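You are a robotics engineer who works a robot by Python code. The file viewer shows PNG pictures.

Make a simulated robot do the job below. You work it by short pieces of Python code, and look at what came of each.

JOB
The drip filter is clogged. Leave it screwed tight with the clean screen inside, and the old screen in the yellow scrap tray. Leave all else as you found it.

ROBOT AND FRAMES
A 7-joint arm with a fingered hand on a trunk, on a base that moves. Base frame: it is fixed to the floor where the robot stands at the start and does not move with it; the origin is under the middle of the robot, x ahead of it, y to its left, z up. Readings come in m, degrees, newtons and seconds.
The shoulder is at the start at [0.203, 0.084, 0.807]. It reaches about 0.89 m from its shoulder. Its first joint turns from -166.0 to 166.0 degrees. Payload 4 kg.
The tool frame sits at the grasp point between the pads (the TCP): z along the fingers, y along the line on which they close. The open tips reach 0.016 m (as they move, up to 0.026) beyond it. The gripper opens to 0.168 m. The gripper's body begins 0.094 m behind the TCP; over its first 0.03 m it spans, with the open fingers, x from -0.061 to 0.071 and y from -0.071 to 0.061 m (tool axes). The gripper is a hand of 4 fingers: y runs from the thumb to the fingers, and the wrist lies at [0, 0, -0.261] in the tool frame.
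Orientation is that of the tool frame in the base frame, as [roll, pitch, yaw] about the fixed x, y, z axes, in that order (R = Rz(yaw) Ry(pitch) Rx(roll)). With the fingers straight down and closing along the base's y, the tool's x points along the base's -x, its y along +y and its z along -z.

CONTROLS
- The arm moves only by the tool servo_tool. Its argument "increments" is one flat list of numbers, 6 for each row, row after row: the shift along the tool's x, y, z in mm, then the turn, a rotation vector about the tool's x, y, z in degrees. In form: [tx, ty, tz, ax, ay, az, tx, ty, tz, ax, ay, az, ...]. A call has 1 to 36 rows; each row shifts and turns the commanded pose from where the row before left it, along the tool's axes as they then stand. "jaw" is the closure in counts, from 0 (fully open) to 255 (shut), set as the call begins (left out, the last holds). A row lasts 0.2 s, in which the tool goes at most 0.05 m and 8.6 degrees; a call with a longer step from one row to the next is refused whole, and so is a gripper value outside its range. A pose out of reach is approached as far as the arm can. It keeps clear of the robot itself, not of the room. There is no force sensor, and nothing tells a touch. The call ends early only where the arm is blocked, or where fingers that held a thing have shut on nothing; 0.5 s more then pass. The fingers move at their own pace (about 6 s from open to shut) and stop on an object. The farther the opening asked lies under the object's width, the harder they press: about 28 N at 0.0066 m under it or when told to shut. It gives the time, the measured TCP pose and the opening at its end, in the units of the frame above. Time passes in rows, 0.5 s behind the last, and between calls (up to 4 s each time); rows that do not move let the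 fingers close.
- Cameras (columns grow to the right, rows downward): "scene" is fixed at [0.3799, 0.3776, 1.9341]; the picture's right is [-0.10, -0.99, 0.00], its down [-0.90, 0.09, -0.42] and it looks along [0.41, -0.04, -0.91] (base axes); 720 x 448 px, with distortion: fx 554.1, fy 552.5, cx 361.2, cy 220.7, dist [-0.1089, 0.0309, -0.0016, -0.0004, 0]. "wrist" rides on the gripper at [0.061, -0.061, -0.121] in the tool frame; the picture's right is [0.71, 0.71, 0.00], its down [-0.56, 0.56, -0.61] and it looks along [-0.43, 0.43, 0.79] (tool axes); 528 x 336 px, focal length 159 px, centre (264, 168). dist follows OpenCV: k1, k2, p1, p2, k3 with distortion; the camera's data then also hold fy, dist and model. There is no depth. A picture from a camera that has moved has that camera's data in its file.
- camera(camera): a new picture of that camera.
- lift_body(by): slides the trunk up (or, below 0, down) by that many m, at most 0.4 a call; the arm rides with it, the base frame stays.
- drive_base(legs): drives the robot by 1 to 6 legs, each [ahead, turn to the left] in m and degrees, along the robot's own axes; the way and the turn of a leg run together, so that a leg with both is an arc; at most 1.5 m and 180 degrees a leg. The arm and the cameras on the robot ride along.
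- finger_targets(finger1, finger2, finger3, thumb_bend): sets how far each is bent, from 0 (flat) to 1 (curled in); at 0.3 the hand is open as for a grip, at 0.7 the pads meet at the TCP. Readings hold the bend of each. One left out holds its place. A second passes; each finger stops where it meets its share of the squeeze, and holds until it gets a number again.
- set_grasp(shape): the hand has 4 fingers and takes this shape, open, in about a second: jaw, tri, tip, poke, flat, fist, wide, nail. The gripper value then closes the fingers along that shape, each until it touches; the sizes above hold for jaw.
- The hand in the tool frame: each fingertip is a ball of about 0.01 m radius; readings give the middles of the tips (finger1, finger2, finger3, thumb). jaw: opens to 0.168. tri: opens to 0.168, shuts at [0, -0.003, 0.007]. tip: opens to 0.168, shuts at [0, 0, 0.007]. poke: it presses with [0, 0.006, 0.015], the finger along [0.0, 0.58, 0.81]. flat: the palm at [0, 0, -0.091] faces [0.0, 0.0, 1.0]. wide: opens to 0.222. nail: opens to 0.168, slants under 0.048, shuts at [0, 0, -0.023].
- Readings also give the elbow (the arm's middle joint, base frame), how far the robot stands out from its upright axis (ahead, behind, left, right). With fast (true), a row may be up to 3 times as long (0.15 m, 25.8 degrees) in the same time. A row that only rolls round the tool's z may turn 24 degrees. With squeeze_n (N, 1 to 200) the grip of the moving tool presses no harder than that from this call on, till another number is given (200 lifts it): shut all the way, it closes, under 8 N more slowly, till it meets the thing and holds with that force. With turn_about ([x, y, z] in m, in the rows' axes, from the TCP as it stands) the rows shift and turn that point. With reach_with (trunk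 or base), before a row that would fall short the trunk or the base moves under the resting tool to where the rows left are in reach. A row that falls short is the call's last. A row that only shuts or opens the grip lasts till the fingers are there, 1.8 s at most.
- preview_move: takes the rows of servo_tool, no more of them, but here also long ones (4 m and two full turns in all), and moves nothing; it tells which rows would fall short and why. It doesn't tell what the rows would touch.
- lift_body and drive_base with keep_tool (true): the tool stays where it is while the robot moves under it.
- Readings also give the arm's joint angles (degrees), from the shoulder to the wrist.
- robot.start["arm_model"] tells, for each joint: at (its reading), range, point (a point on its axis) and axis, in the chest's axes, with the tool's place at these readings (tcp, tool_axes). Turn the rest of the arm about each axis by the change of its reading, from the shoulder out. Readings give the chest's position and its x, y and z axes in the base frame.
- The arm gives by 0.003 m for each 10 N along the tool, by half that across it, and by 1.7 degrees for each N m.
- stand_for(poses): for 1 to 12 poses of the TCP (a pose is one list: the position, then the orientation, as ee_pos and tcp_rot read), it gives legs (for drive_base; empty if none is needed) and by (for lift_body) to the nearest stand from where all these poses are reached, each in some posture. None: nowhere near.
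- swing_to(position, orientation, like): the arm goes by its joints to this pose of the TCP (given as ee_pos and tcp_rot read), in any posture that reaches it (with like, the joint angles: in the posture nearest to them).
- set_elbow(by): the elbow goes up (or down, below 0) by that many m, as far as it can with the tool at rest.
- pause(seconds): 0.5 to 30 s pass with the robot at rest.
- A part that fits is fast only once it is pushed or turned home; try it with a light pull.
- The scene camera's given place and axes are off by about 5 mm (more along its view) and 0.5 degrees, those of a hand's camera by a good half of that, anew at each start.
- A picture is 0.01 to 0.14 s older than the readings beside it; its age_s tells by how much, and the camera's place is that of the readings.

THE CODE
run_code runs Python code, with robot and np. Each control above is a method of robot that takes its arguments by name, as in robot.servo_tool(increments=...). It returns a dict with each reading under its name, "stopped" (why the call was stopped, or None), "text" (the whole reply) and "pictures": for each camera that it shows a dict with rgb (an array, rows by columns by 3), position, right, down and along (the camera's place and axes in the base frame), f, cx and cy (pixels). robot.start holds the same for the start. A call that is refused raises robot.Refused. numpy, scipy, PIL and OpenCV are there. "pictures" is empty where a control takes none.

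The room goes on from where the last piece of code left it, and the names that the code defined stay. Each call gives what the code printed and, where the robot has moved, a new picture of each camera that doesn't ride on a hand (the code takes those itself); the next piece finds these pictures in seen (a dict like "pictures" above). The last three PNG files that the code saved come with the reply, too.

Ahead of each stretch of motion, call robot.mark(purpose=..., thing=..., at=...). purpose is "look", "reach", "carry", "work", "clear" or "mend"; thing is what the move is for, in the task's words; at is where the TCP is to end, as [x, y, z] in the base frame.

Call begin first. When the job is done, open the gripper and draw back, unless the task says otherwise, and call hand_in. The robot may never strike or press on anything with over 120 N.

Request:
begin()

```text
The code runs in /workdir/runs/start0.
time_s: 0.0
ee_pos: [0.1347, 0.3625, 1.0404]
tcp_rot: [-180.0, 0.0, 180.0]
grip_width: 0.168
shape: jaw
bend: [0.3, 0.3, 0.3, 0.3]
fingertips: [[0.0931, -0.0001, 0.0076], [-0.0001, 0.0931, 0.0069], [-0.0929, 0.0003, 0.0069], [0.0002, -0.0932, 0.0069]]
joint angles: [-30.4, -73.5, 1.5, 63.4, -0.1, 115.1, 13.9]
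elbow: [0.1934, 0.1262, 1.1444]
trunk travel left (down, up): [-0.371, 0.219]
robot x, y, heading: [-0.0007, -0.0026, 0.1]
stands out: [0.271, 0.255, 0.468, 0.267]
chest position: [0.0, 0.0006, 0.8863]
chest axes: [[1.0, 0.0, 0.0], [0.0, 1.0, -0.0002], [0.0, 0.0002, 1.0]]
at 0 s; pictures: scene
```

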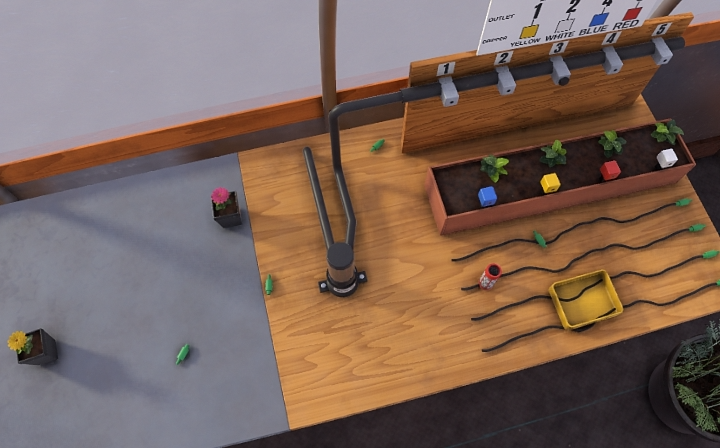

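```python
from PIL import Image
import cv2
s=robot.start
print({k:v for k,v in s.items() if k not in('pictures',)})
p=robot.camera(camera='scene')['pictures']['scene']
print({k:v for k,v in p.items() if k!='rgb'})
im=Image.fromarray(p['rgb'])
im.resize((1440,896),Image.LANCZOS).save('full.png')
im.crop((290,200,400,320)).resize((880,960),Image.BICUBIC).save('a.png')
w=robot.camera(camera='wrist')['pictures']['wrist']
print({k:v for k,v in w.items() if k!='rgb'})
Image.fromarray(w['rgb']).resize((1056,672),Image.LANCZOS).save('w.png')
```

```text
{'stopped': None, 'text': 'time_s: 0.0\nee_pos: [0.1347, 0.3625, 1.0404]\ntcp_rot: [-180.0, 0.0, 180.0]\ngrip_width: 0.168\nshape: jaw\nbend: [0.3, 0.3, 0.3, 0.3]\nfingertips: [[0.0931, -0.0001, 0.0076], [-0.0001, 0.0931, 0.0069], [-0.0929, 0.0003, 0.0069], [0.0002, -0.0932, 0.0069]]\njoint angles: [-30.4, -73.5, 1.5, 63.4, -0.1, 115.1, 13.9]\nelbow: [0.1934, 0.1262, 1.1444]\ntrunk travel left (down, up): [-0.371, 0.219]\nrobot x, y, heading: [-0.0007, -0.0026, 0.1]\nstands out: [0.271, 0.255, 0.468, 0.267]\nchest position: [0.0, 0.0006, 0.8863]\nchest axes: [[1.0, 0.0, 0.0], [0.0, 1.0, -0.0002], [0.0, 0.0002, 1.0]]', 'time_s': 0.0, 'ee_pos': [0.1347, 0.3625, 1.0404], 'tcp_rot': [-180.0, 0.0, 180.0], 'grip_width': 0.168, 'shape': 'jaw', 'bend': [0.3, 0.3, 0.3, 0.3], 'fingertips': [[0.0931, -0.0001, 0.0076], [-0.0001, 0.0931, 0.0069], [-0.0929, 0.0003, 0.0069], [0.0002, -0.0932, 0.0069]], 'joint angles': [-30.4, -73.5, 1.5, 63.4, -0.1, 115.1, 13.9], 'elbow': [0.1934, 0.1262, 1.1444], 'trunk travel left (down, up)': [-0.371, 0.219], 'robot x, y, heading': [-0.0007, -0.0026, 0.1], 'stands out': [0.271, 0.255, 0.468, 0.267], 'chest position': [0.0, 0.0006, 0.8863], 'chest axes': [[1.0, 0.0, 0.0], [0.0, 1.0, -0.0002], [0.0, 0.0002, 1.0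]], 'arm_model': {'at': [-30.39, -73.51, 1.54, 63.39, -0.06, 115.07, 13.95], 'range': [[-164.0, 164.0], [-135.0, 135.0], [-84.0, 118.0], [2.0, 147.0], [-84.0, 84.0], [-115.0, 115.0], [-172.0, 172.0]], 'point': [[0.06, -0.0001, -0.1597], [0.2032, 0.0838, -0.0797], [0.2032, 0.0838, 0.0001], [0.1929, 0.1255, 0.2613], [0.1505, 0.2967, 0.3835], [0.1342, 0.3625, 0.4153], [0.1342, 0.3625, 0.3453]], 'axis': [[0.0, 0.0002, -1.0], [0.0, 0.0002, -1.0], [-0.9707, -0.2402, 0.0], [-0.9707, -0.2402, 0.0], [-0.1018, 0.4115, -0.9057], [-0.9705, -0.2411, -0.0005], [0.0004, 0.0004, -1.0]], 'slides': [False, False, False, False, False, False, False], 'tcp': [0.1343, 0.3626, 0.1545], 'tool_axes': [[-1.0, -0.0001, -0.0004], [-0.0001, 1.0, 0.0004], [0.0004, 0.0004, -1.0]]}}
{'position': array([0.3799, 0.3776, 1.9341]), 'right': array([-0.1001, -0.995 ,  0.    ]), 'down': array([-0.9048,  0.0911, -0.4159]), 'along': array([ 0.4138, -0.0416, -0.9094]), 'f': 554.1, 'cx': 361.2, 'cy': 220.7, 'fy': 552.5, 'dist': array([-0.1089,  0.0309, -0.0016, -0.0004,  0.    ]), 'model': 'radial', 'age_s': 0.03}
{'position': array([0.0726, 0.3019, 1.1631]), 'right': array([-0.7076,  0.7066,  0.0008]), 'down': array([0.5572, 0.5573, 0.6156]), 'along': array([ 0.4345,  0.436 , -0.7881]), 'f': 159.2, 'cx': 264.0, 'cy': 168.0, 'age_s': 0.031}
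at 0 s; pictures: full.png, a.png, w.png
```

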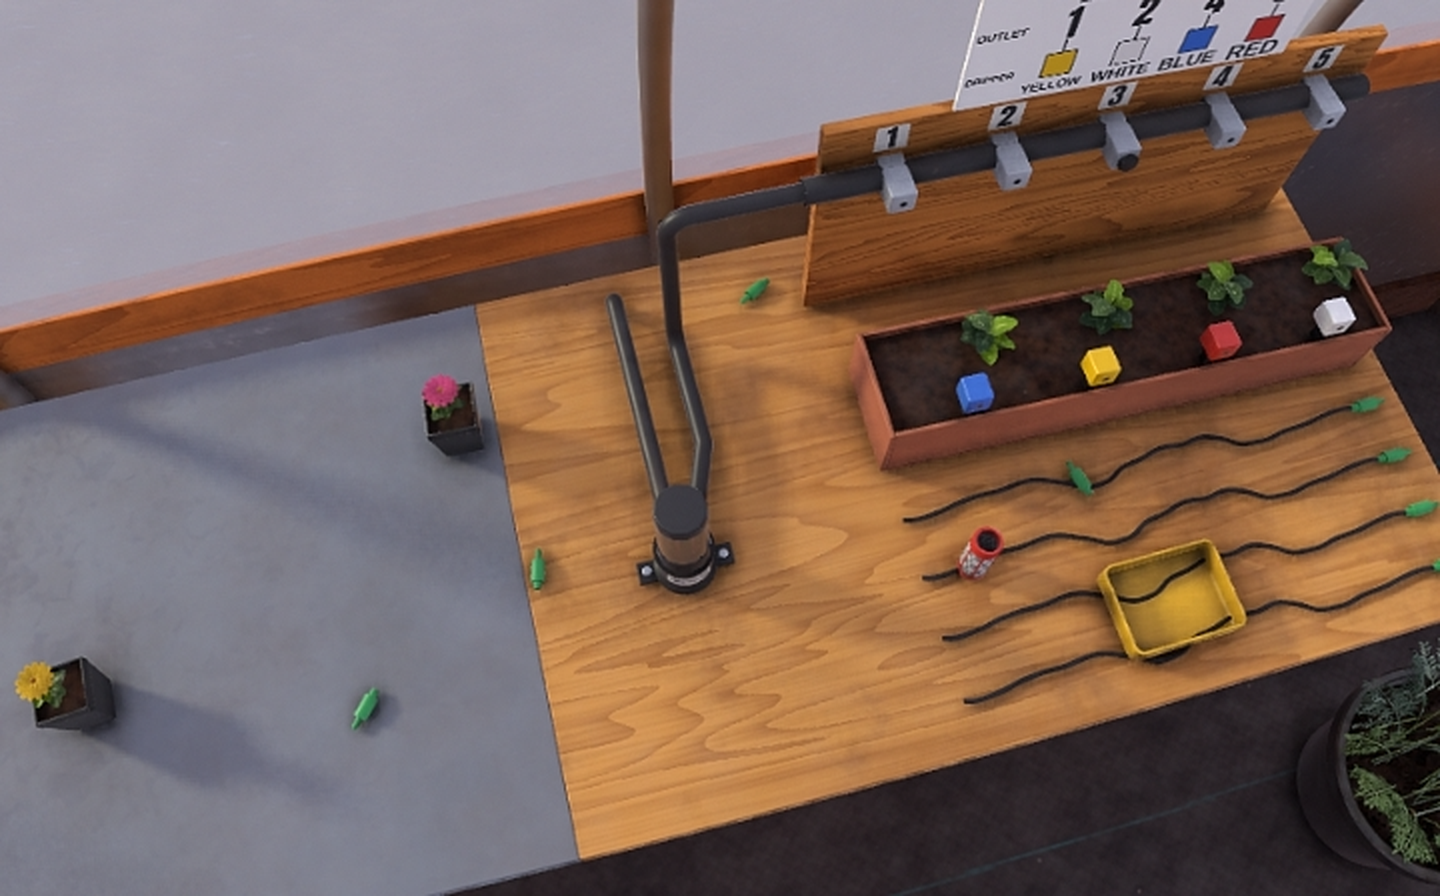

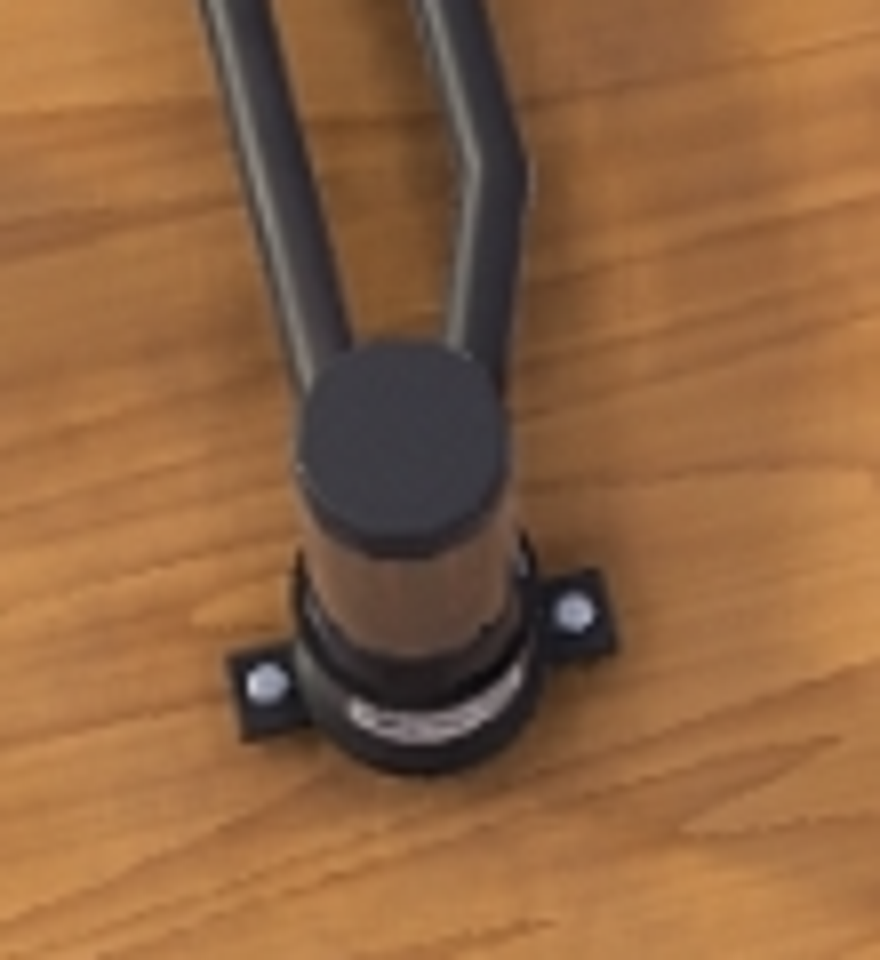

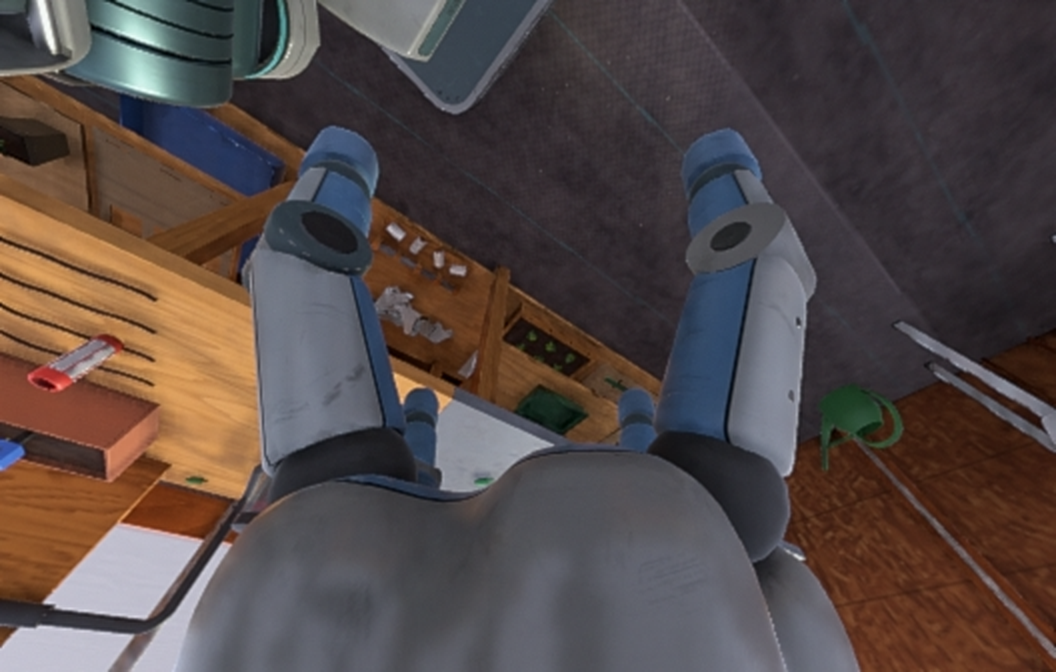

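```python
def crop(p,box,k,name,grid=True,gamma=1.0):
    a=p['rgb'] if isinstance(p,dict) else p
    if gamma!=1: a=(255*(a/255.)**gamma).astype(np.uint8)
    x0,y0,x1,y1=box
    c=np.array(Image.fromarray(a).crop(box).resize(((x1-x0)*k,(y1-y0)*k),Image.BICUBIC))
    c=np.ascontiguousarray(c)
    if grid:
        st=10 if k>=5 else 20
        for x in range((x0//st+1)*st,x1,st):
            X=int((x-x0+0.5)*k); cv2.line(c,(X,0),(X,8),(0,255,0),1); cv2.putText(c,str(x),(X-12,20),0,0.4,(0,255,0),1)
            for y in range((y0//st+1)*st,y1,st):
                Y=int((y-y0+.5)*k); cv2.circle(c,(X,Y),1,(0,255,255),-1)
        for y in range((y0//st+1)*st,y1,st):
            Y=int((y-y0+.5)*k); cv2.line(c,(0,Y),(8,Y),(0,255,0),1); cv2.putText(c,str(y),(10,Y+4),0,0.4,(0,255,0),1)
    Image.fromarray(c).save(name)
def avg(cam,n=8):
    ps=[robot.camera(camera=cam)['pictures'][cam] for i in range(n)]
    q=dict(ps[-1]); q['rgb']=np.mean([x['rgb'] for x in ps],0).round().astype(np.uint8); return q
S0=avg('scene',4); W0=avg('wrist',4)
print(robot.camera(camera='scene').get('time_s'))
crop(S0,(430,230,560,360),8,'a.png')
crop(W0,(0,110,140,280),6,'w.png')
crop(S0,(530,250,650,350),8,'b.png')
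```

```text
None
at 0 s; pictures: a.png, w.png, b.png
```

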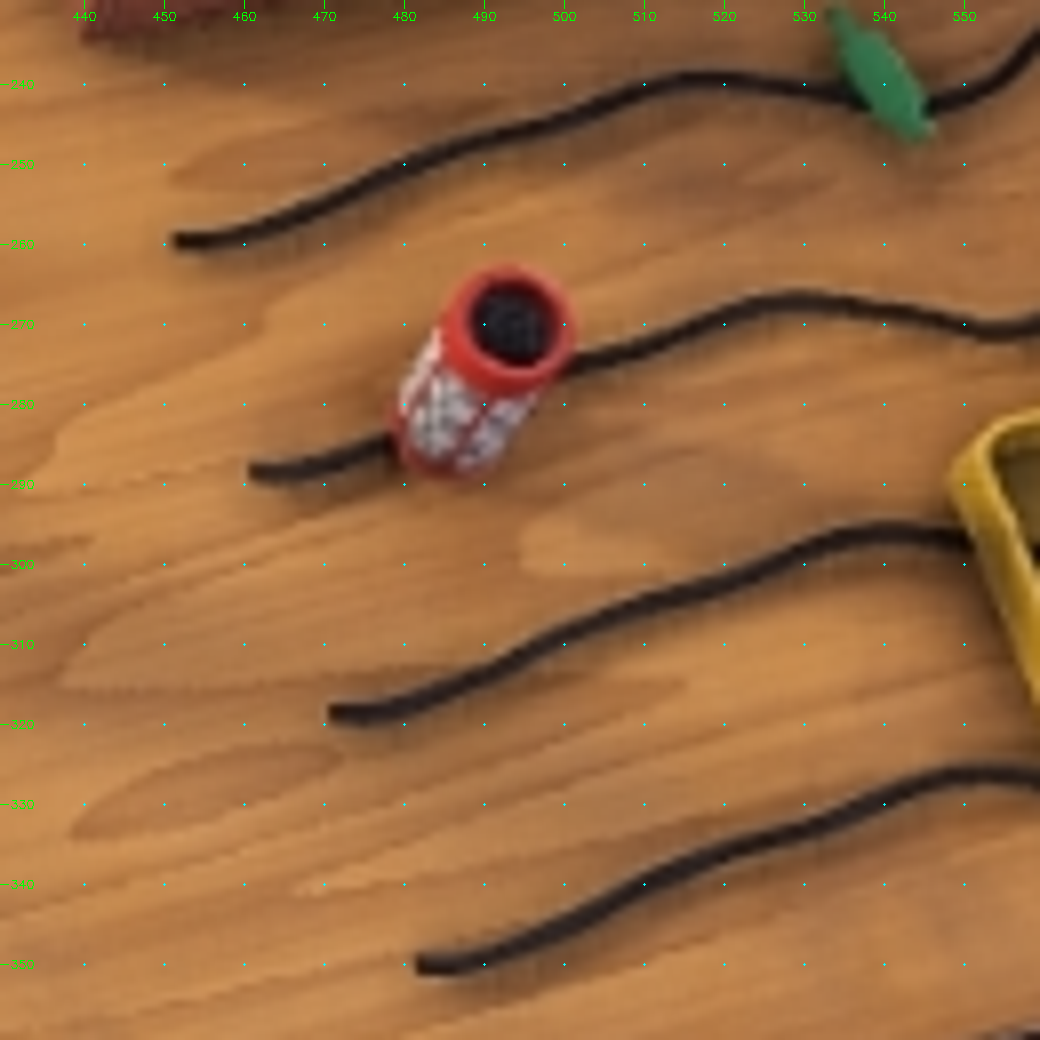

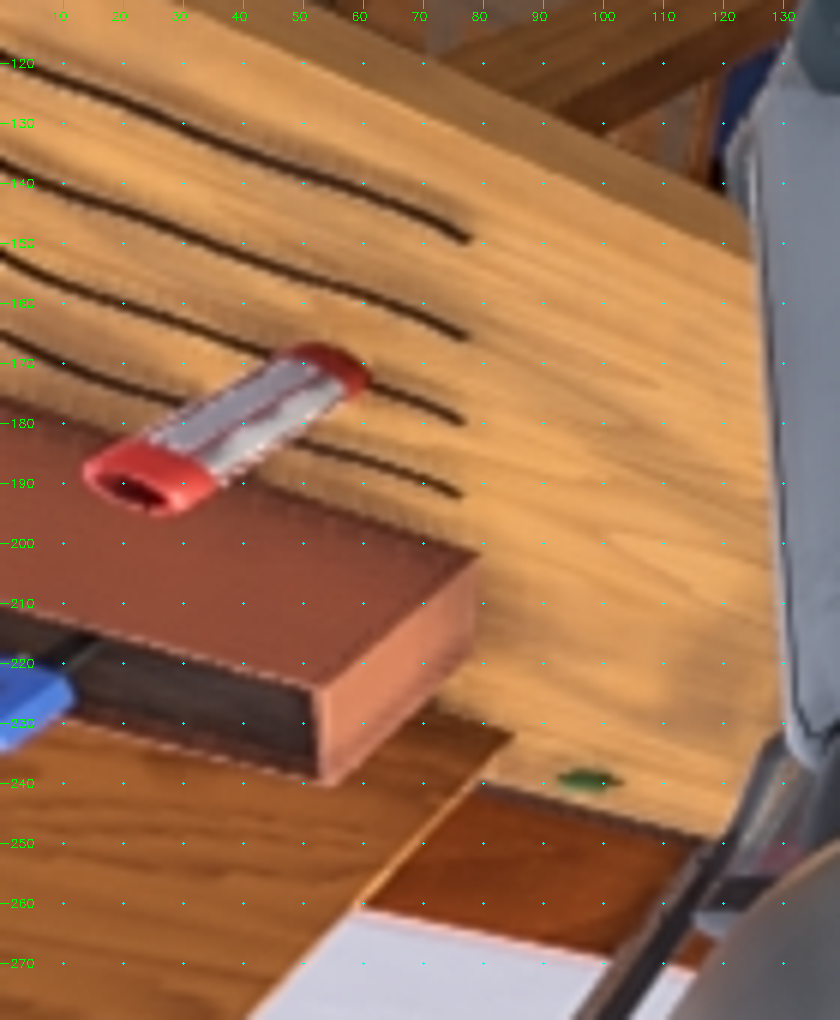

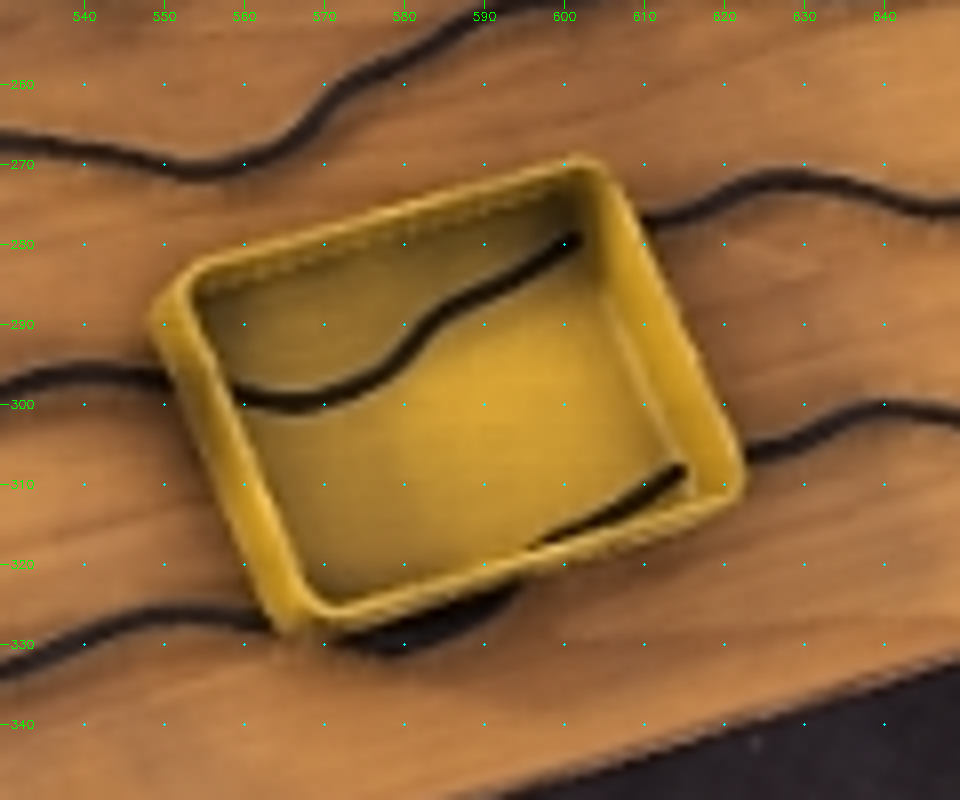

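```python
np.set_printoptions(precision=4,suppress=True,linewidth=150)
from scipy.spatial.transform import Rotation as Rot
def ray(p,uv):
    K=np.array([[p['f'],0,p['cx']],[0,p.get('fy',p['f']),p['cy']],[0,0,1.]])
    d=np.array(p.get('dist',np.zeros(5)),float)
    x,y=cv2.undistortPoints(np.array([[uv]],float),K,d)[0,0]
    v=x*np.array(p['right'])+y*np.array(p['down'])+np.array(p['along'])
    return np.array(p['position']),v/np.linalg.norm(v)
def proj(p,X):
    X=np.atleast_2d(X)-np.array(p['position'])
    c=np.stack([X@p['right'],X@p['down'],X@p['along']],1)
    K=np.array([[p['f'],0,p['cx']],[0,p.get('fy',p['f']),p['cy']],[0,0,1.]])
    d=np.array(p.get('dist',np.zeros(5)),float)
    return cv2.projectPoints(c,np.zeros(3),np.zeros(3),K,d)[0][:,0]
def tri(*rs):
    A=np.zeros((3,3));b=np.zeros(3)
    for o,v in rs:
        M=np.eye(3)-np.outer(v,v);A+=M;b+=M@o
    X=np.linalg.solve(A,b)
    return X,[round(float(np.linalg.norm(np.cross(X-o,v))),4) for o,v in rs]
def onz(p,uv,z):
    o,v=ray(p,uv);return o+v*(z-o[2])/v[2]
for a,b in [((481.5,350),(77.7,149.5)),((470.7,318.3),(77.3,165.8)),((460.7,288.2),(77,180)),((451.2,259.5),(76.5,192)),((493.5,269.7),(22.5,191.3)),((377,145.5),(97.5,239.4)),((442,234),(79.5,202)),((446,216.5),(52.5,224)),((402.5,152.5),(85,232))]:
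    print(tri(ray(S0,a),ray(W0,b)))
crop(S0,(305,225,380,310),12,'a.png',gamma=0.7)
```

```text
(array([0.5797, 0.1089, 0.7988]), [0.0001, 0.0001])
(array([0.6486, 0.1188, 0.7975]), [0.0004, 0.0004])
(array([0.7165, 0.1288, 0.7974]), [0.0002, 0.0002])
(array([0.7842, 0.138 , 0.7966]), [0.0004, 0.0004])
(array([0.7251, 0.0735, 0.8761]), [0.0008, 0.0008])
(array([1.0935, 0.2657, 0.7954]), [0.0018, 0.0018])
(array([0.8488, 0.1504, 0.7917]), [0.0024, 0.0024])
(array([0.8518, 0.1502, 0.879 ]), [0.0004, 0.0004])
(array([1.0698, 0.209 , 0.7918]), [0.0007, 0.0007])
at 0 s; pictures: a.png
```

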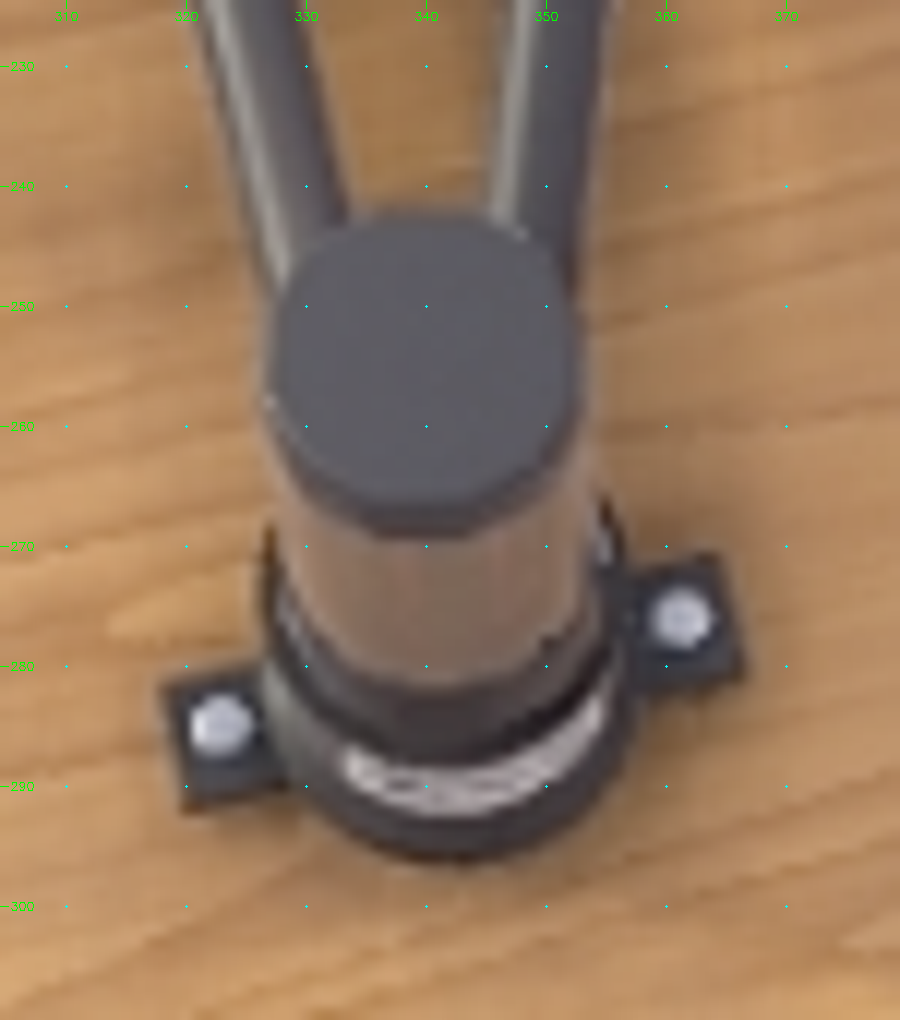

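```python
ZT=0.795
b1=onz(S0,(322.8,284.8),ZT+.01);b2=onz(S0,(361.2,276),ZT+.01);F=(b1+b2)/2
print(b1,b2,F,np.linalg.norm(b1-b2))
for z in(.9,.92,.94,.95,.96,.98):
    print(z,onz(S0,(340,254.4),z),np.linalg.norm(onz(S0,(327,254.4),z)-onz(S0,(353,254.4),z)))
print('screen',onz(S0,(485.5,281.8),ZT),np.linalg.norm(onz(S0,(485.7,269.7),.876)-onz(S0,(501.3,269.7),.876)))
for uv in[(552,283),(604,267.5),(624,312),(568,329)]: print('tray',onz(S0,uv,ZT+.035))
for uv in[(290,429),(719,312),(237,153),(220,447),(640,95)]: print('edge',onz(S0,uv,ZT))
print('pot',onz(S0,(660,385),0.3),onz(S0,(650,385),0.))
print(proj(W0,[[F[0],F[1],z] for z in(.8,.85,.9,.95)]))
crop(W0,(100,200,180,290),10,'w.png')
print(robot.stand_for(poses=[[F[0],F[1],.92,180,0,180],[F[0],F[1],1.08,180,0,180],[.725,.073,.86,180,0,180],[.65,-.14,.86,180,0,180]]))
```

```text
[0.7518 0.4225 0.805 ] [0.7635 0.3391 0.805 ] [0.7577 0.3808 0.805 ] 0.08427265554185526
0.9 [0.7808 0.3799 0.9   ] 0.051962874716751685
0.92 [0.773  0.3798 0.92  ] 0.05095788729354793
0.94 [0.7653 0.3798 0.94  ] 0.049952899870344104
0.95 [0.7614 0.3798 0.95  ] 0.0494504061587422
0.96 [0.7575 0.3797 0.96  ] 0.048947912447140356
0.98 [0.7498 0.3797 0.98  ] 0.04794292502393657
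screen [0.7259 0.0721 0.795 ] 0.032097801666211935
tray [ 0.6972 -0.0596  0.83  ]
tray [ 0.7188 -0.1824  0.83  ]
tray [ 0.6173 -0.1986  0.83  ]
tray [ 0.5961 -0.0699  0.83  ]
edge [0.4643 0.5092 0.795 ]
edge [ 0.5984 -0.4347  0.795 ]
edge [1.1071 0.6054 0.795 ]
edge [0.442  0.6475 0.795 ]
edge [ 1.1851 -0.4364  0.795 ]
pot [ 0.4999 -0.5239  0.3   ] [ 0.5267 -0.653   0.    ]
[[153.4487 220.0577]
 [145.9333 232.0678]
 [137.32   245.8326]
 [127.349  261.7671]]
{'stopped': None, 'text': 'legs: [[0.0, 33.7], [0.2704, 0.0], [0.0, -33.7]]\nby: 0.2', 'legs': [[0.0, 33.7], [0.2704, 0.0], [0.0, -33.7]], 'by': 0.2, 'pictures': {}}
at 0 s; pictures: scene, w.png
```

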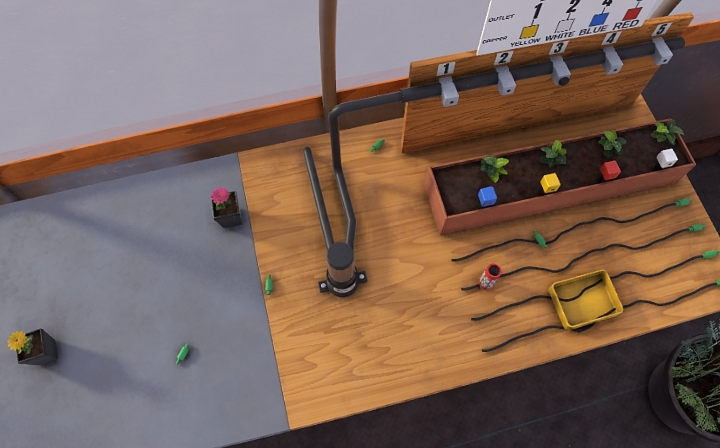

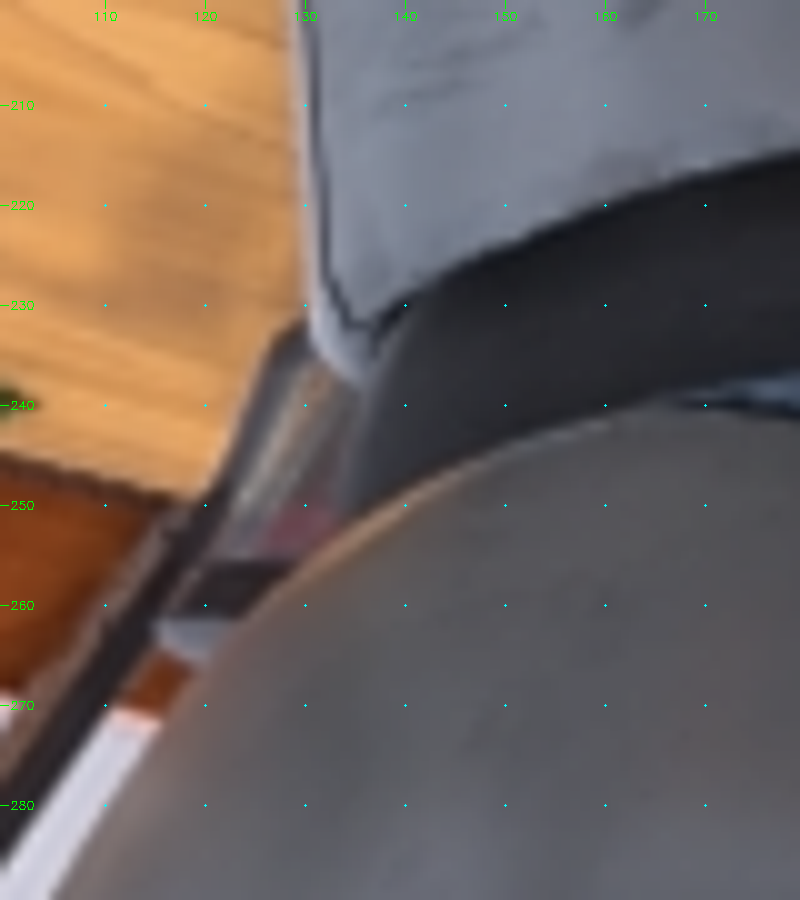

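```python
nE=np.array([0.990,0.1407]);dE=0.5313
def sim(legs):
    x=y=h=0;mx=-1
    for L,T in legs:
        for i in range(100):
            h+=np.radians(T)/200;x+=L/100*np.cos(h);y+=L/100*np.sin(h);h+=np.radians(T)/200
            for a,b in[(.271,.267),(.271,-.267)]:
                c=np.array([x+a*np.cos(h)-b*np.sin(h),y+a*np.sin(h)+b*np.cos(h)]);mx=max(mx,c@nE-dE)
    j=np.array([x+.06*np.cos(h),y+.06*np.sin(h)])
    return np.array([x,y,np.degrees(h),mx]),[round(float(np.linalg.norm(j-t)),3) for t in([.758,.381],[.725,.073],[.657,-.128])]
for l in([[.2,8]],[[.2,15]],[[0,45],[.22,-37]],[[0,50],[.21,-42]],[[.1,45],[.11,-37]],[[.05,45],[.16,-37]]): print(l,sim(l))
crop(W0,(100,0,400,240),4,'w.png',gamma=.7)
```

```text
[[0.2, 8]] (array([ 0.1994,  0.0139,  8.    , -0.0606]), [0.615, 0.469, 0.426])
[[0.2, 15]] (array([ 0.1977,  0.026 , 15.    , -0.0307]), [0.606, 0.47, 0.436])
[[0, 45], [0.22, -37]] (array([ 0.1935,  0.0965,  8.    , -0.0548]), [0.576, 0.473, 0.466])
[[0, 50], [0.21, -42]] (array([ 0.1796,  0.0995,  8.    , -0.0681]), [0.586, 0.487, 0.48])
[[0.1, 45], [0.11, -37]] (array([ 0.1868,  0.0855,  8.    , -0.0469]), [0.587, 0.479, 0.467])
[[0.05, 45], [0.16, -37]] (array([ 0.1857,  0.0888,  8.    , -0.0635]), [0.586, 0.48, 0.469])
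at 0 s; pictures: w.png
```

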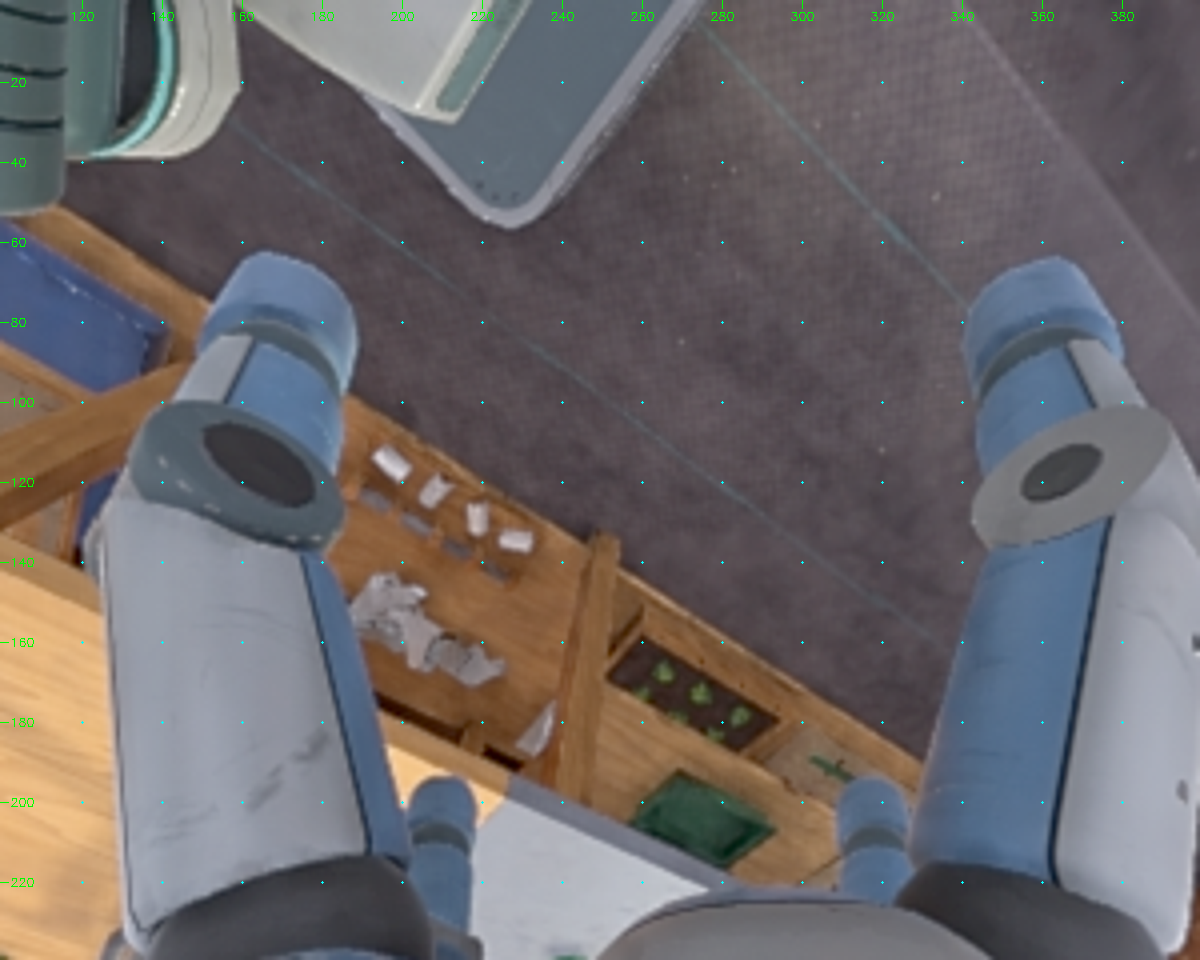

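```python
def show(r):
    print('t',r['time_s'],'stopped',r['stopped'],'pos',r['ee_pos'],'rot',r['tcp_rot'],'w',r['grip_width'],'\n q',r['joint angles'],'trunk',r['trunk travel left (down, up)'],'\n bend',r['bend'],'tips',r['fingertips'])
robot.mark(purpose='reach',thing='drip filter bowl',at=[0.25,0.41,1.24])
r=robot.lift_body(by=0.2);show(r)
r=robot.drive_base(legs=[[0.215,15]]);print(r['text'])
W1=avg('wrist',3);crop(W1,(0,0,528,336),2,'w.png',grid=False)
```

```text
t 2.7 stopped None pos [0.1348, 0.3625, 1.2419] rot [-180.0, 0.1, 180.0] w 0.168 
 q [-30.4, -73.4, 1.4, 63.8, -0.2, 114.8, 13.9] trunk [-0.571, 0.019] 
 bend [0.3, 0.3, 0.3, 0.3] tips [[0.0931, -0.0001, 0.0076], [-0.0001, 0.0931, 0.0069], [-0.0929, 0.0003, 0.0069], [0.0002, -0.0932, 0.0069]]
time_s: 4.5
ee_pos: [0.2439, 0.4125, 1.2404]
tcp_rot: [179.9, -0.1, -164.9]
grip_width: 0.168
shape: jaw
bend: [0.3, 0.3, 0.3, 0.3]
fingertips: [[0.0931, -0.0001, 0.0076], [-0.0001, 0.0931, 0.0069], [-0.0929, 0.0003, 0.0069], [0.0002, -0.0932, 0.0069]]
joint angles: [-30.6, -73.2, 1.4, 63.4, -0.1, 115.2, 13.9]
elbow: [0.3624, 0.2008, 1.3479]
trunk travel left (down, up): [-0.571, 0.019]
robot x, y, heading: [0.2101, 0.0276, 15.2]
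stands out: [0.271, 0.255, 0.468, 0.267]
chest position: [0.2087, 0.0277, 1.087]
chest axes: [[0.9655, 0.2604, -0.0005], [-0.2604, 0.9655, -0.0002], [0.0004, 0.0003, 1.0]]
at 5 s; pictures: scene, w.png
```

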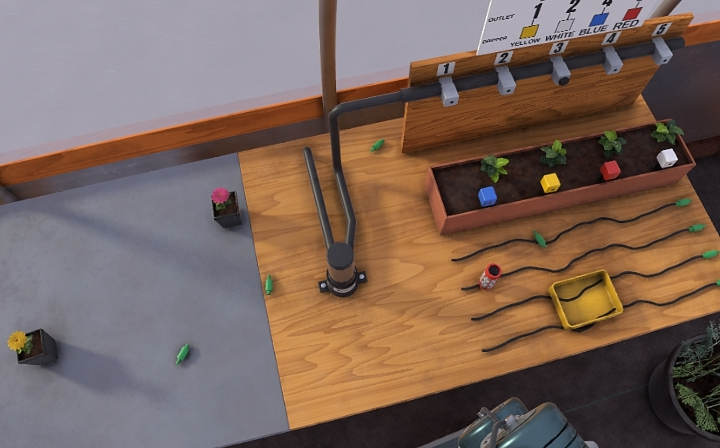

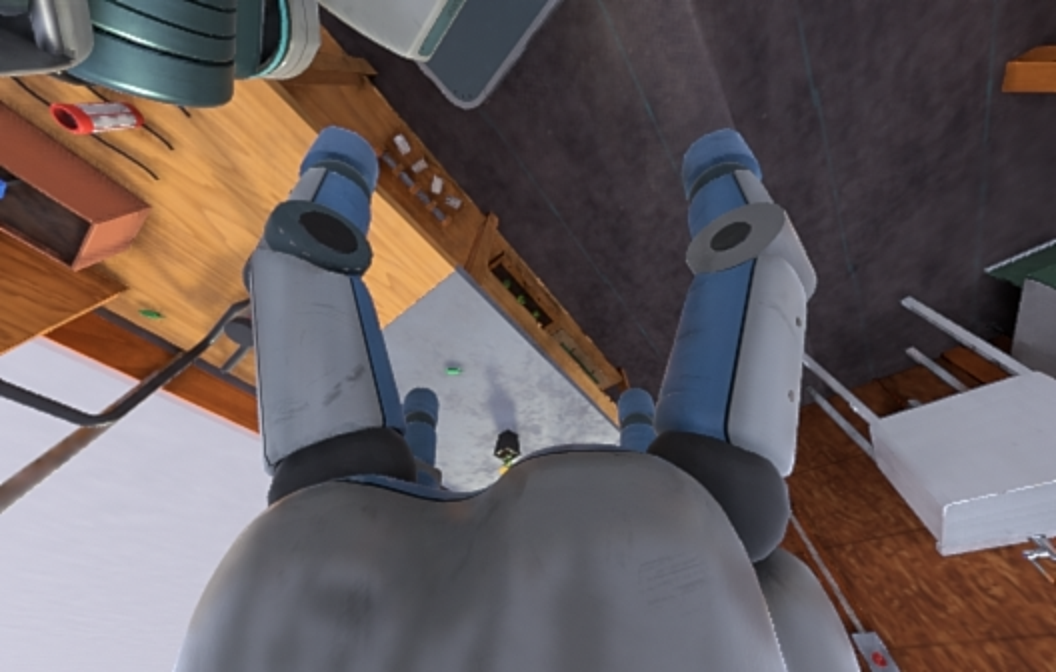

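```python
from scipy.interpolate import PchipInterpolator
def RD(psi): return Rot.from_euler('xyz',[180,0,psi],degrees=True)
last=r
cmd=np.array(list(r['ee_pos'])+[195.1])   # x,y,z,yaw (unwrapped)
def rows_of(P,p0,R0):
    out=[];p=np.array(p0,float);R=R0
    for q in P:
        Rn=RD(q[3]);out.append(list(R.inv().apply(q[:3]-p)*1000)+list((R.inv()*Rn).as_rotvec(degrees=True)));p=q[:3];R=Rn
    return np.array(out)
def path(start,wps,v=0.04,w=8.0,blend=0.03,nmin=2):
    P=np.array([start]+[list(x) for x in wps],float)
    sc=np.array([1/v,1/v,1/v,1/w])
    def ln(d): return np.maximum(np.linalg.norm(d[...,:3],axis=-1)/v,abs(d[...,3])/w)
    D=[P[0]]
    for i in range(1,len(P)-1):
        a=P[i-1]-P[i];b=P[i+1]-P[i]
        fa=min(.5,blend/max(np.linalg.norm(a[:3]),1e-6));fb=min(.5,blend/max(np.linalg.norm(b[:3]),1e-6))
        for t in np.linspace(0,1,15): D.append(P[i]+a*fa*(1-t)**2+b*fb*t*t)
    D.append(P[-1]);D=np.array(D)
    s=np.r_[0,np.cumsum(ln(np.diff(D,axis=0))+1e-9)]
    n=nmin
    while True:
        k=np.arange(n);wt=np.minimum(1,np.minimum((k+1)/3,(n-k)/3))
        if wt.sum()>=s[-1]:break
        n+=1
    u=np.cumsum(wt)/wt.sum()*s[-1]
    return np.stack([np.interp(u,s,D[:,j]) for j in range(4)],1)
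def plan(wps,meas=False,**k):
    st=cmd.copy();R0=RD(cmd[3])
    if meas: st[:3]=last['ee_pos'];R0=Rot.from_euler('xyz',last['tcp_rot'],degrees=True)
    P=path(st,wps,**k);return P,rows_of(P,st[:3],R0)
def prev(wps,**k):
    P,R=plan(wps,**k);print(len(R),robot.preview_move(increments=[float(x) for x in R.ravel()])['text'])
def go(wps,jaw=None,sq=None,fast=False,**k):
    global cmd,last
    P,R=plan(wps,**k)
    for i in range(0,len(R),36):
        kw={}
        if jaw is not None: kw['jaw']=int(jaw)
        if sq is not None: kw['squeeze_n']=sq
        if fast: kw['fast']=True
        last=robot.servo_tool(increments=[round(float(x),4) for x in R[i:i+36].ravel()],**kw)
        cmd=P[min(i+36,len(P))-1].copy()
        if last['stopped']: print(last['text']);break
    print('rows',len(R),'cmd',cmd);show(last);return last
def grip(jaw,sq=None,n=1):
    global last
    kw={} if sq is None else {'squeeze_n':sq}
    last=robot.servo_tool(increments=[0.]*(6*n),jaw=int(jaw),**kw);show(last);return last
prev([[.62,.388,1.07,125]],meas=True)
prev([[.62,.388,1.07,125],[.758,.381,1.0,-30],[.758,.381,.93,-30]],meas=True,w=20)
prev([[.62,.388,1.07,125],[.758,.381,1.0,-60],[.758,.381,.93,-60]],meas=True,w=20)
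prev([[.758,.381,1.08,125]],meas=True,w=20)
```

```text
13 every row is in reach
fingertips at the last pose, as now bent (base frame): [[0.567, 0.464, 1.065], [0.696, 0.441, 1.065], [0.674, 0.312, 1.065], [0.544, 0.334, 1.065]]
22 every row is in reach
fingertips at the last pose, as now bent (base frame): [[0.839, 0.335, 0.926], [0.712, 0.3, 0.926], [0.678, 0.427, 0.926], [0.805, 0.462, 0.926]]
23 every row is in reach
fingertips at the last pose, as now bent (base frame): [[0.805, 0.3, 0.926], [0.678, 0.334, 0.926], [0.712, 0.461, 0.925], [0.839, 0.427, 0.926]]
16 every row is in reach
fingertips at the last pose, as now bent (base frame): [[0.705, 0.457, 1.075], [0.835, 0.434, 1.075], [0.812, 0.305, 1.075], [0.682, 0.328, 1.075]]
at 5 s; pictures: scene
```

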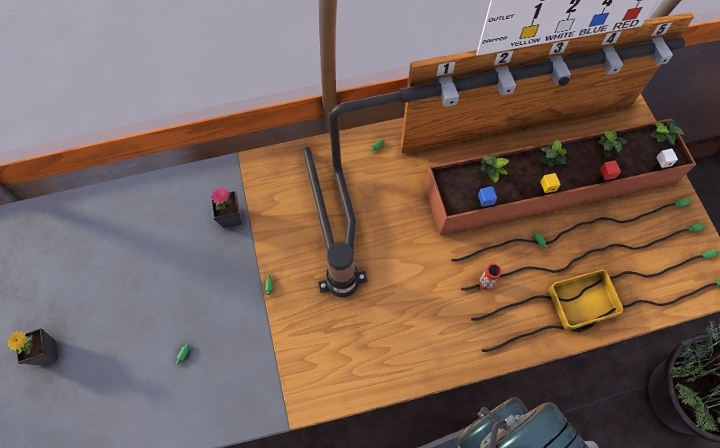

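```python
robot.mark(purpose='reach',thing='drip filter bowl',at=[0.758,0.381,0.93])
go([[.61,.389,1.075,120]],meas=True)
W2=avg('wrist',4);crop(W2,(0,0,528,336),2,'w.png',grid=False)
uv=proj(W2,[[F[0],F[1],.88]])[0].astype(int);print(uv)
crop(W2,(uv[0]-45,uv[1]-50,uv[0]+45,uv[1]+50),10,'a.png',gamma=.75)
```

```text
rows 13 cmd [  0.61    0.389   1.075 120.   ]
t 7.6 stopped None pos [0.6083, 0.3874, 1.0783] rot [-179.9, 0.1, 120.2] w 0.168 
 q [5.0, -50.1, 8.5, 88.9, 0.0, 82.7, 30.1] trunk [-0.571, 0.019] 
 bend [0.3, 0.3, 0.3, 0.3] tips [[0.0931, -0.0001, 0.0076], [-0.0001, 0.0931, 0.0069], [-0.0929, 0.0003, 0.0069], [0.0002, -0.0932, 0.0069]]
[276 162]
at 8 s; pictures: scene, w.png, a.png
```

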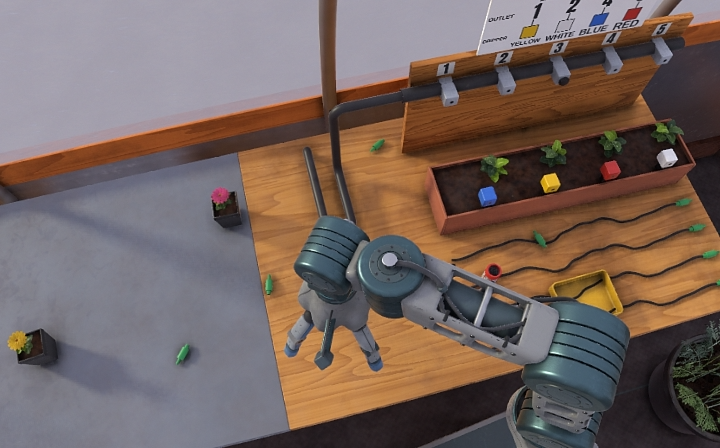

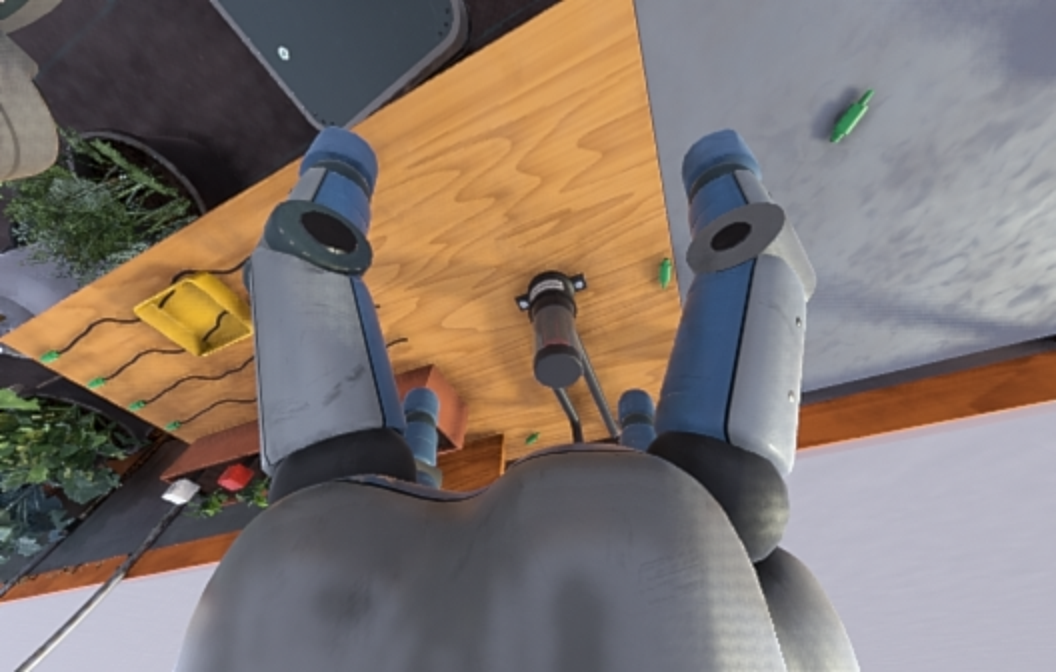

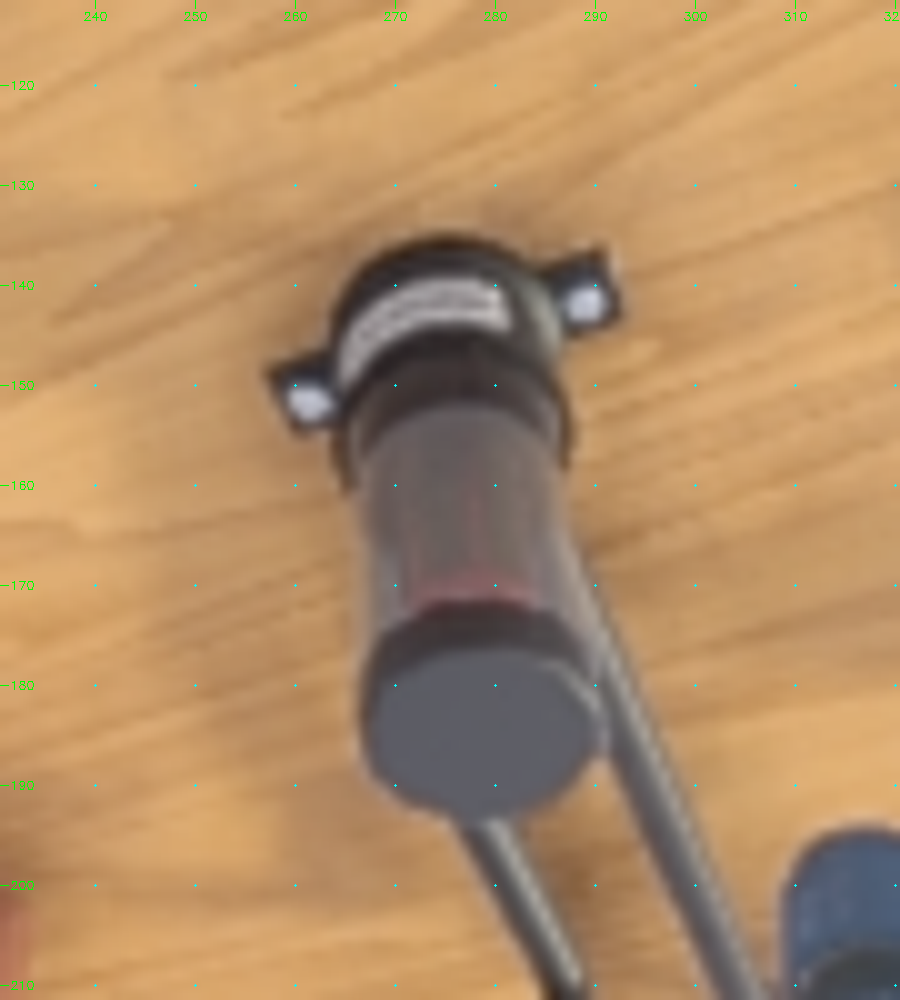

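```python
print(tri(ray(S0,(340,254.4)),ray(W2,(278.5,185.0))))
print(tri(ray(S0,(322.8,284.8)),ray(W2,(289,141.7))))
print(tri(ray(S0,(361.2,276)),ray(W2,(261.4,151.7))))
print(W2['position'])
for z in(.95,.955,.96,.965): print(onz(W2,(278.5,185.0),z),np.linalg.norm(onz(W2,(267,185.0),z)-onz(W2,(290,185.0),z)))
print((onz(W2,(289,141.7),.803)+onz(W2,(261.4,151.7),.803))/2)
def circ(c,r,z,n=60): 
    t=np.linspace(0,2*np.pi,n);return np.stack([c[0]+r*np.cos(t),c[1]+r*np.sin(t),np.full(n,z)],1)
def over(p,box,k,name,curves,gamma=.75):
    crop(p,box,k,name,gamma=gamma);c=np.array(Image.open(name))
    for C in curves:
        for u,v in proj(p,C): cv2.circle(c,(int((u-box[0]+.5)*k),int((v-box[1]+.5)*k)),1,(0,255,0),-1)
    Image.fromarray(c).save(name)
c=[.757,.381]
over(W2,(231,112,321,212),10,'a.png',[circ(c,.0245,.958),circ(c,.03,.795),circ(c,.03,.84)])
print(robot.preview_move(increments=[0.]*6)['text'])
```

```text
(array([0.7587, 0.3796, 0.9569]), [0.0002, 0.0002])
(array([0.7554, 0.4226, 0.794 ]), [0.0004, 0.0004])
(array([0.7652, 0.3383, 0.7988]), [0.0006, 0.0006])
[0.5244 0.4103 1.1997]
[0.7653 0.3785 0.95  ] 0.04982847246708765
[0.7604 0.3792 0.955 ] 0.04883070569762252
[0.7556 0.3798 0.96  ] 0.047832938928157404
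[0.7508 0.3804 0.965 ] 0.04683517215869227
[0.7563 0.3802 0.803 ]
every row is in reach
fingertips at the last pose, as now bent (base frame): [[0.564, 0.469, 1.07], [0.691, 0.435, 1.071], [0.657, 0.308, 1.071], [0.529, 0.342, 1.07]]
at 8 s; pictures: scene, a.png
```

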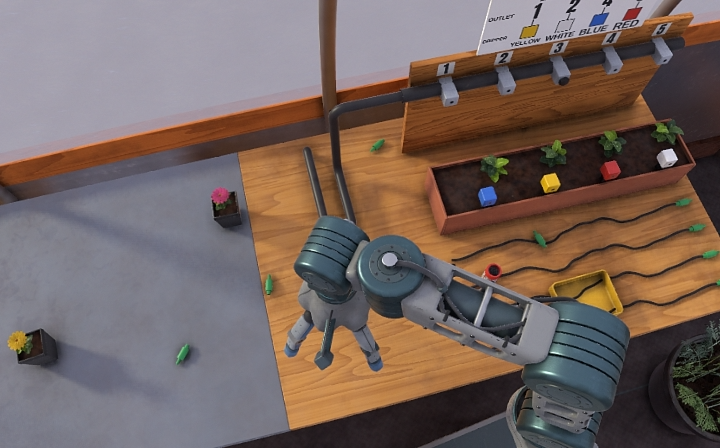

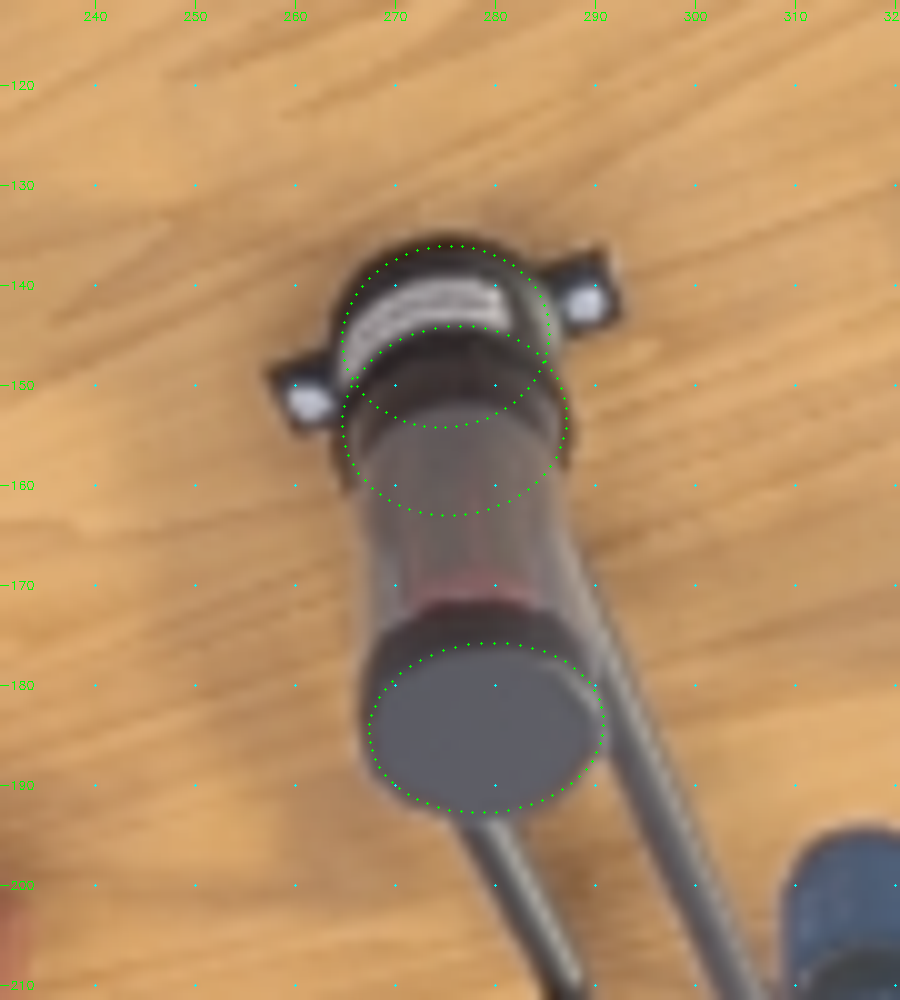

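```python
import re,json
def cmdpose():
    t=robot.preview_move(increments=[0.]*6)['text']
    B=np.array(json.loads(t[t.index('[['):t.rindex(']]')+2]));T=np.array(last['fingertips'])
    return (B-RD(cmd[3]).apply(T)).mean(0)
cmd[:3]=cmdpose();print(cmd)
FX,FY=.758,.380
wp=[[.745,.381,1.02,-10],[FX,FY,.99,-30]]
try: go(wp,jaw=110,w=15)
except robot.Refused as e:
    print(e);go(wp,jaw=110,w=8.4)
W3=avg('wrist',4);over(W3,(132,60,396,270),4,'w.png',[circ([FX,FY],.0245,.957),circ([FX,FY],.032,.795)])
print(cmdpose())
```

```text
[  0.6103   0.3884   1.0776 120.    ]
row 2 steps farther than a row can; nothing moved
rows 20 cmd [  0.758   0.38    0.99  -30.   ]
t 12.0 stopped None pos [0.7582, 0.3818, 0.991] rot [179.8, 0.0, -29.9] w 0.0956 
 q [-8.5, -14.9, 27.0, 80.6, 0.0, 72.5, 158.3] trunk [-0.571, 0.019] 
 bend [0.47, 0.47, 0.47, 0.47] tips [[0.0567, -0.0001, 0.0071], [0.0004, 0.0569, 0.0072], [-0.0567, 0.0005, 0.0073], [0.0, -0.0573, 0.0055]]
[0.7582 0.3805 0.99  ]
at 12 s; pictures: scene, w.png
```

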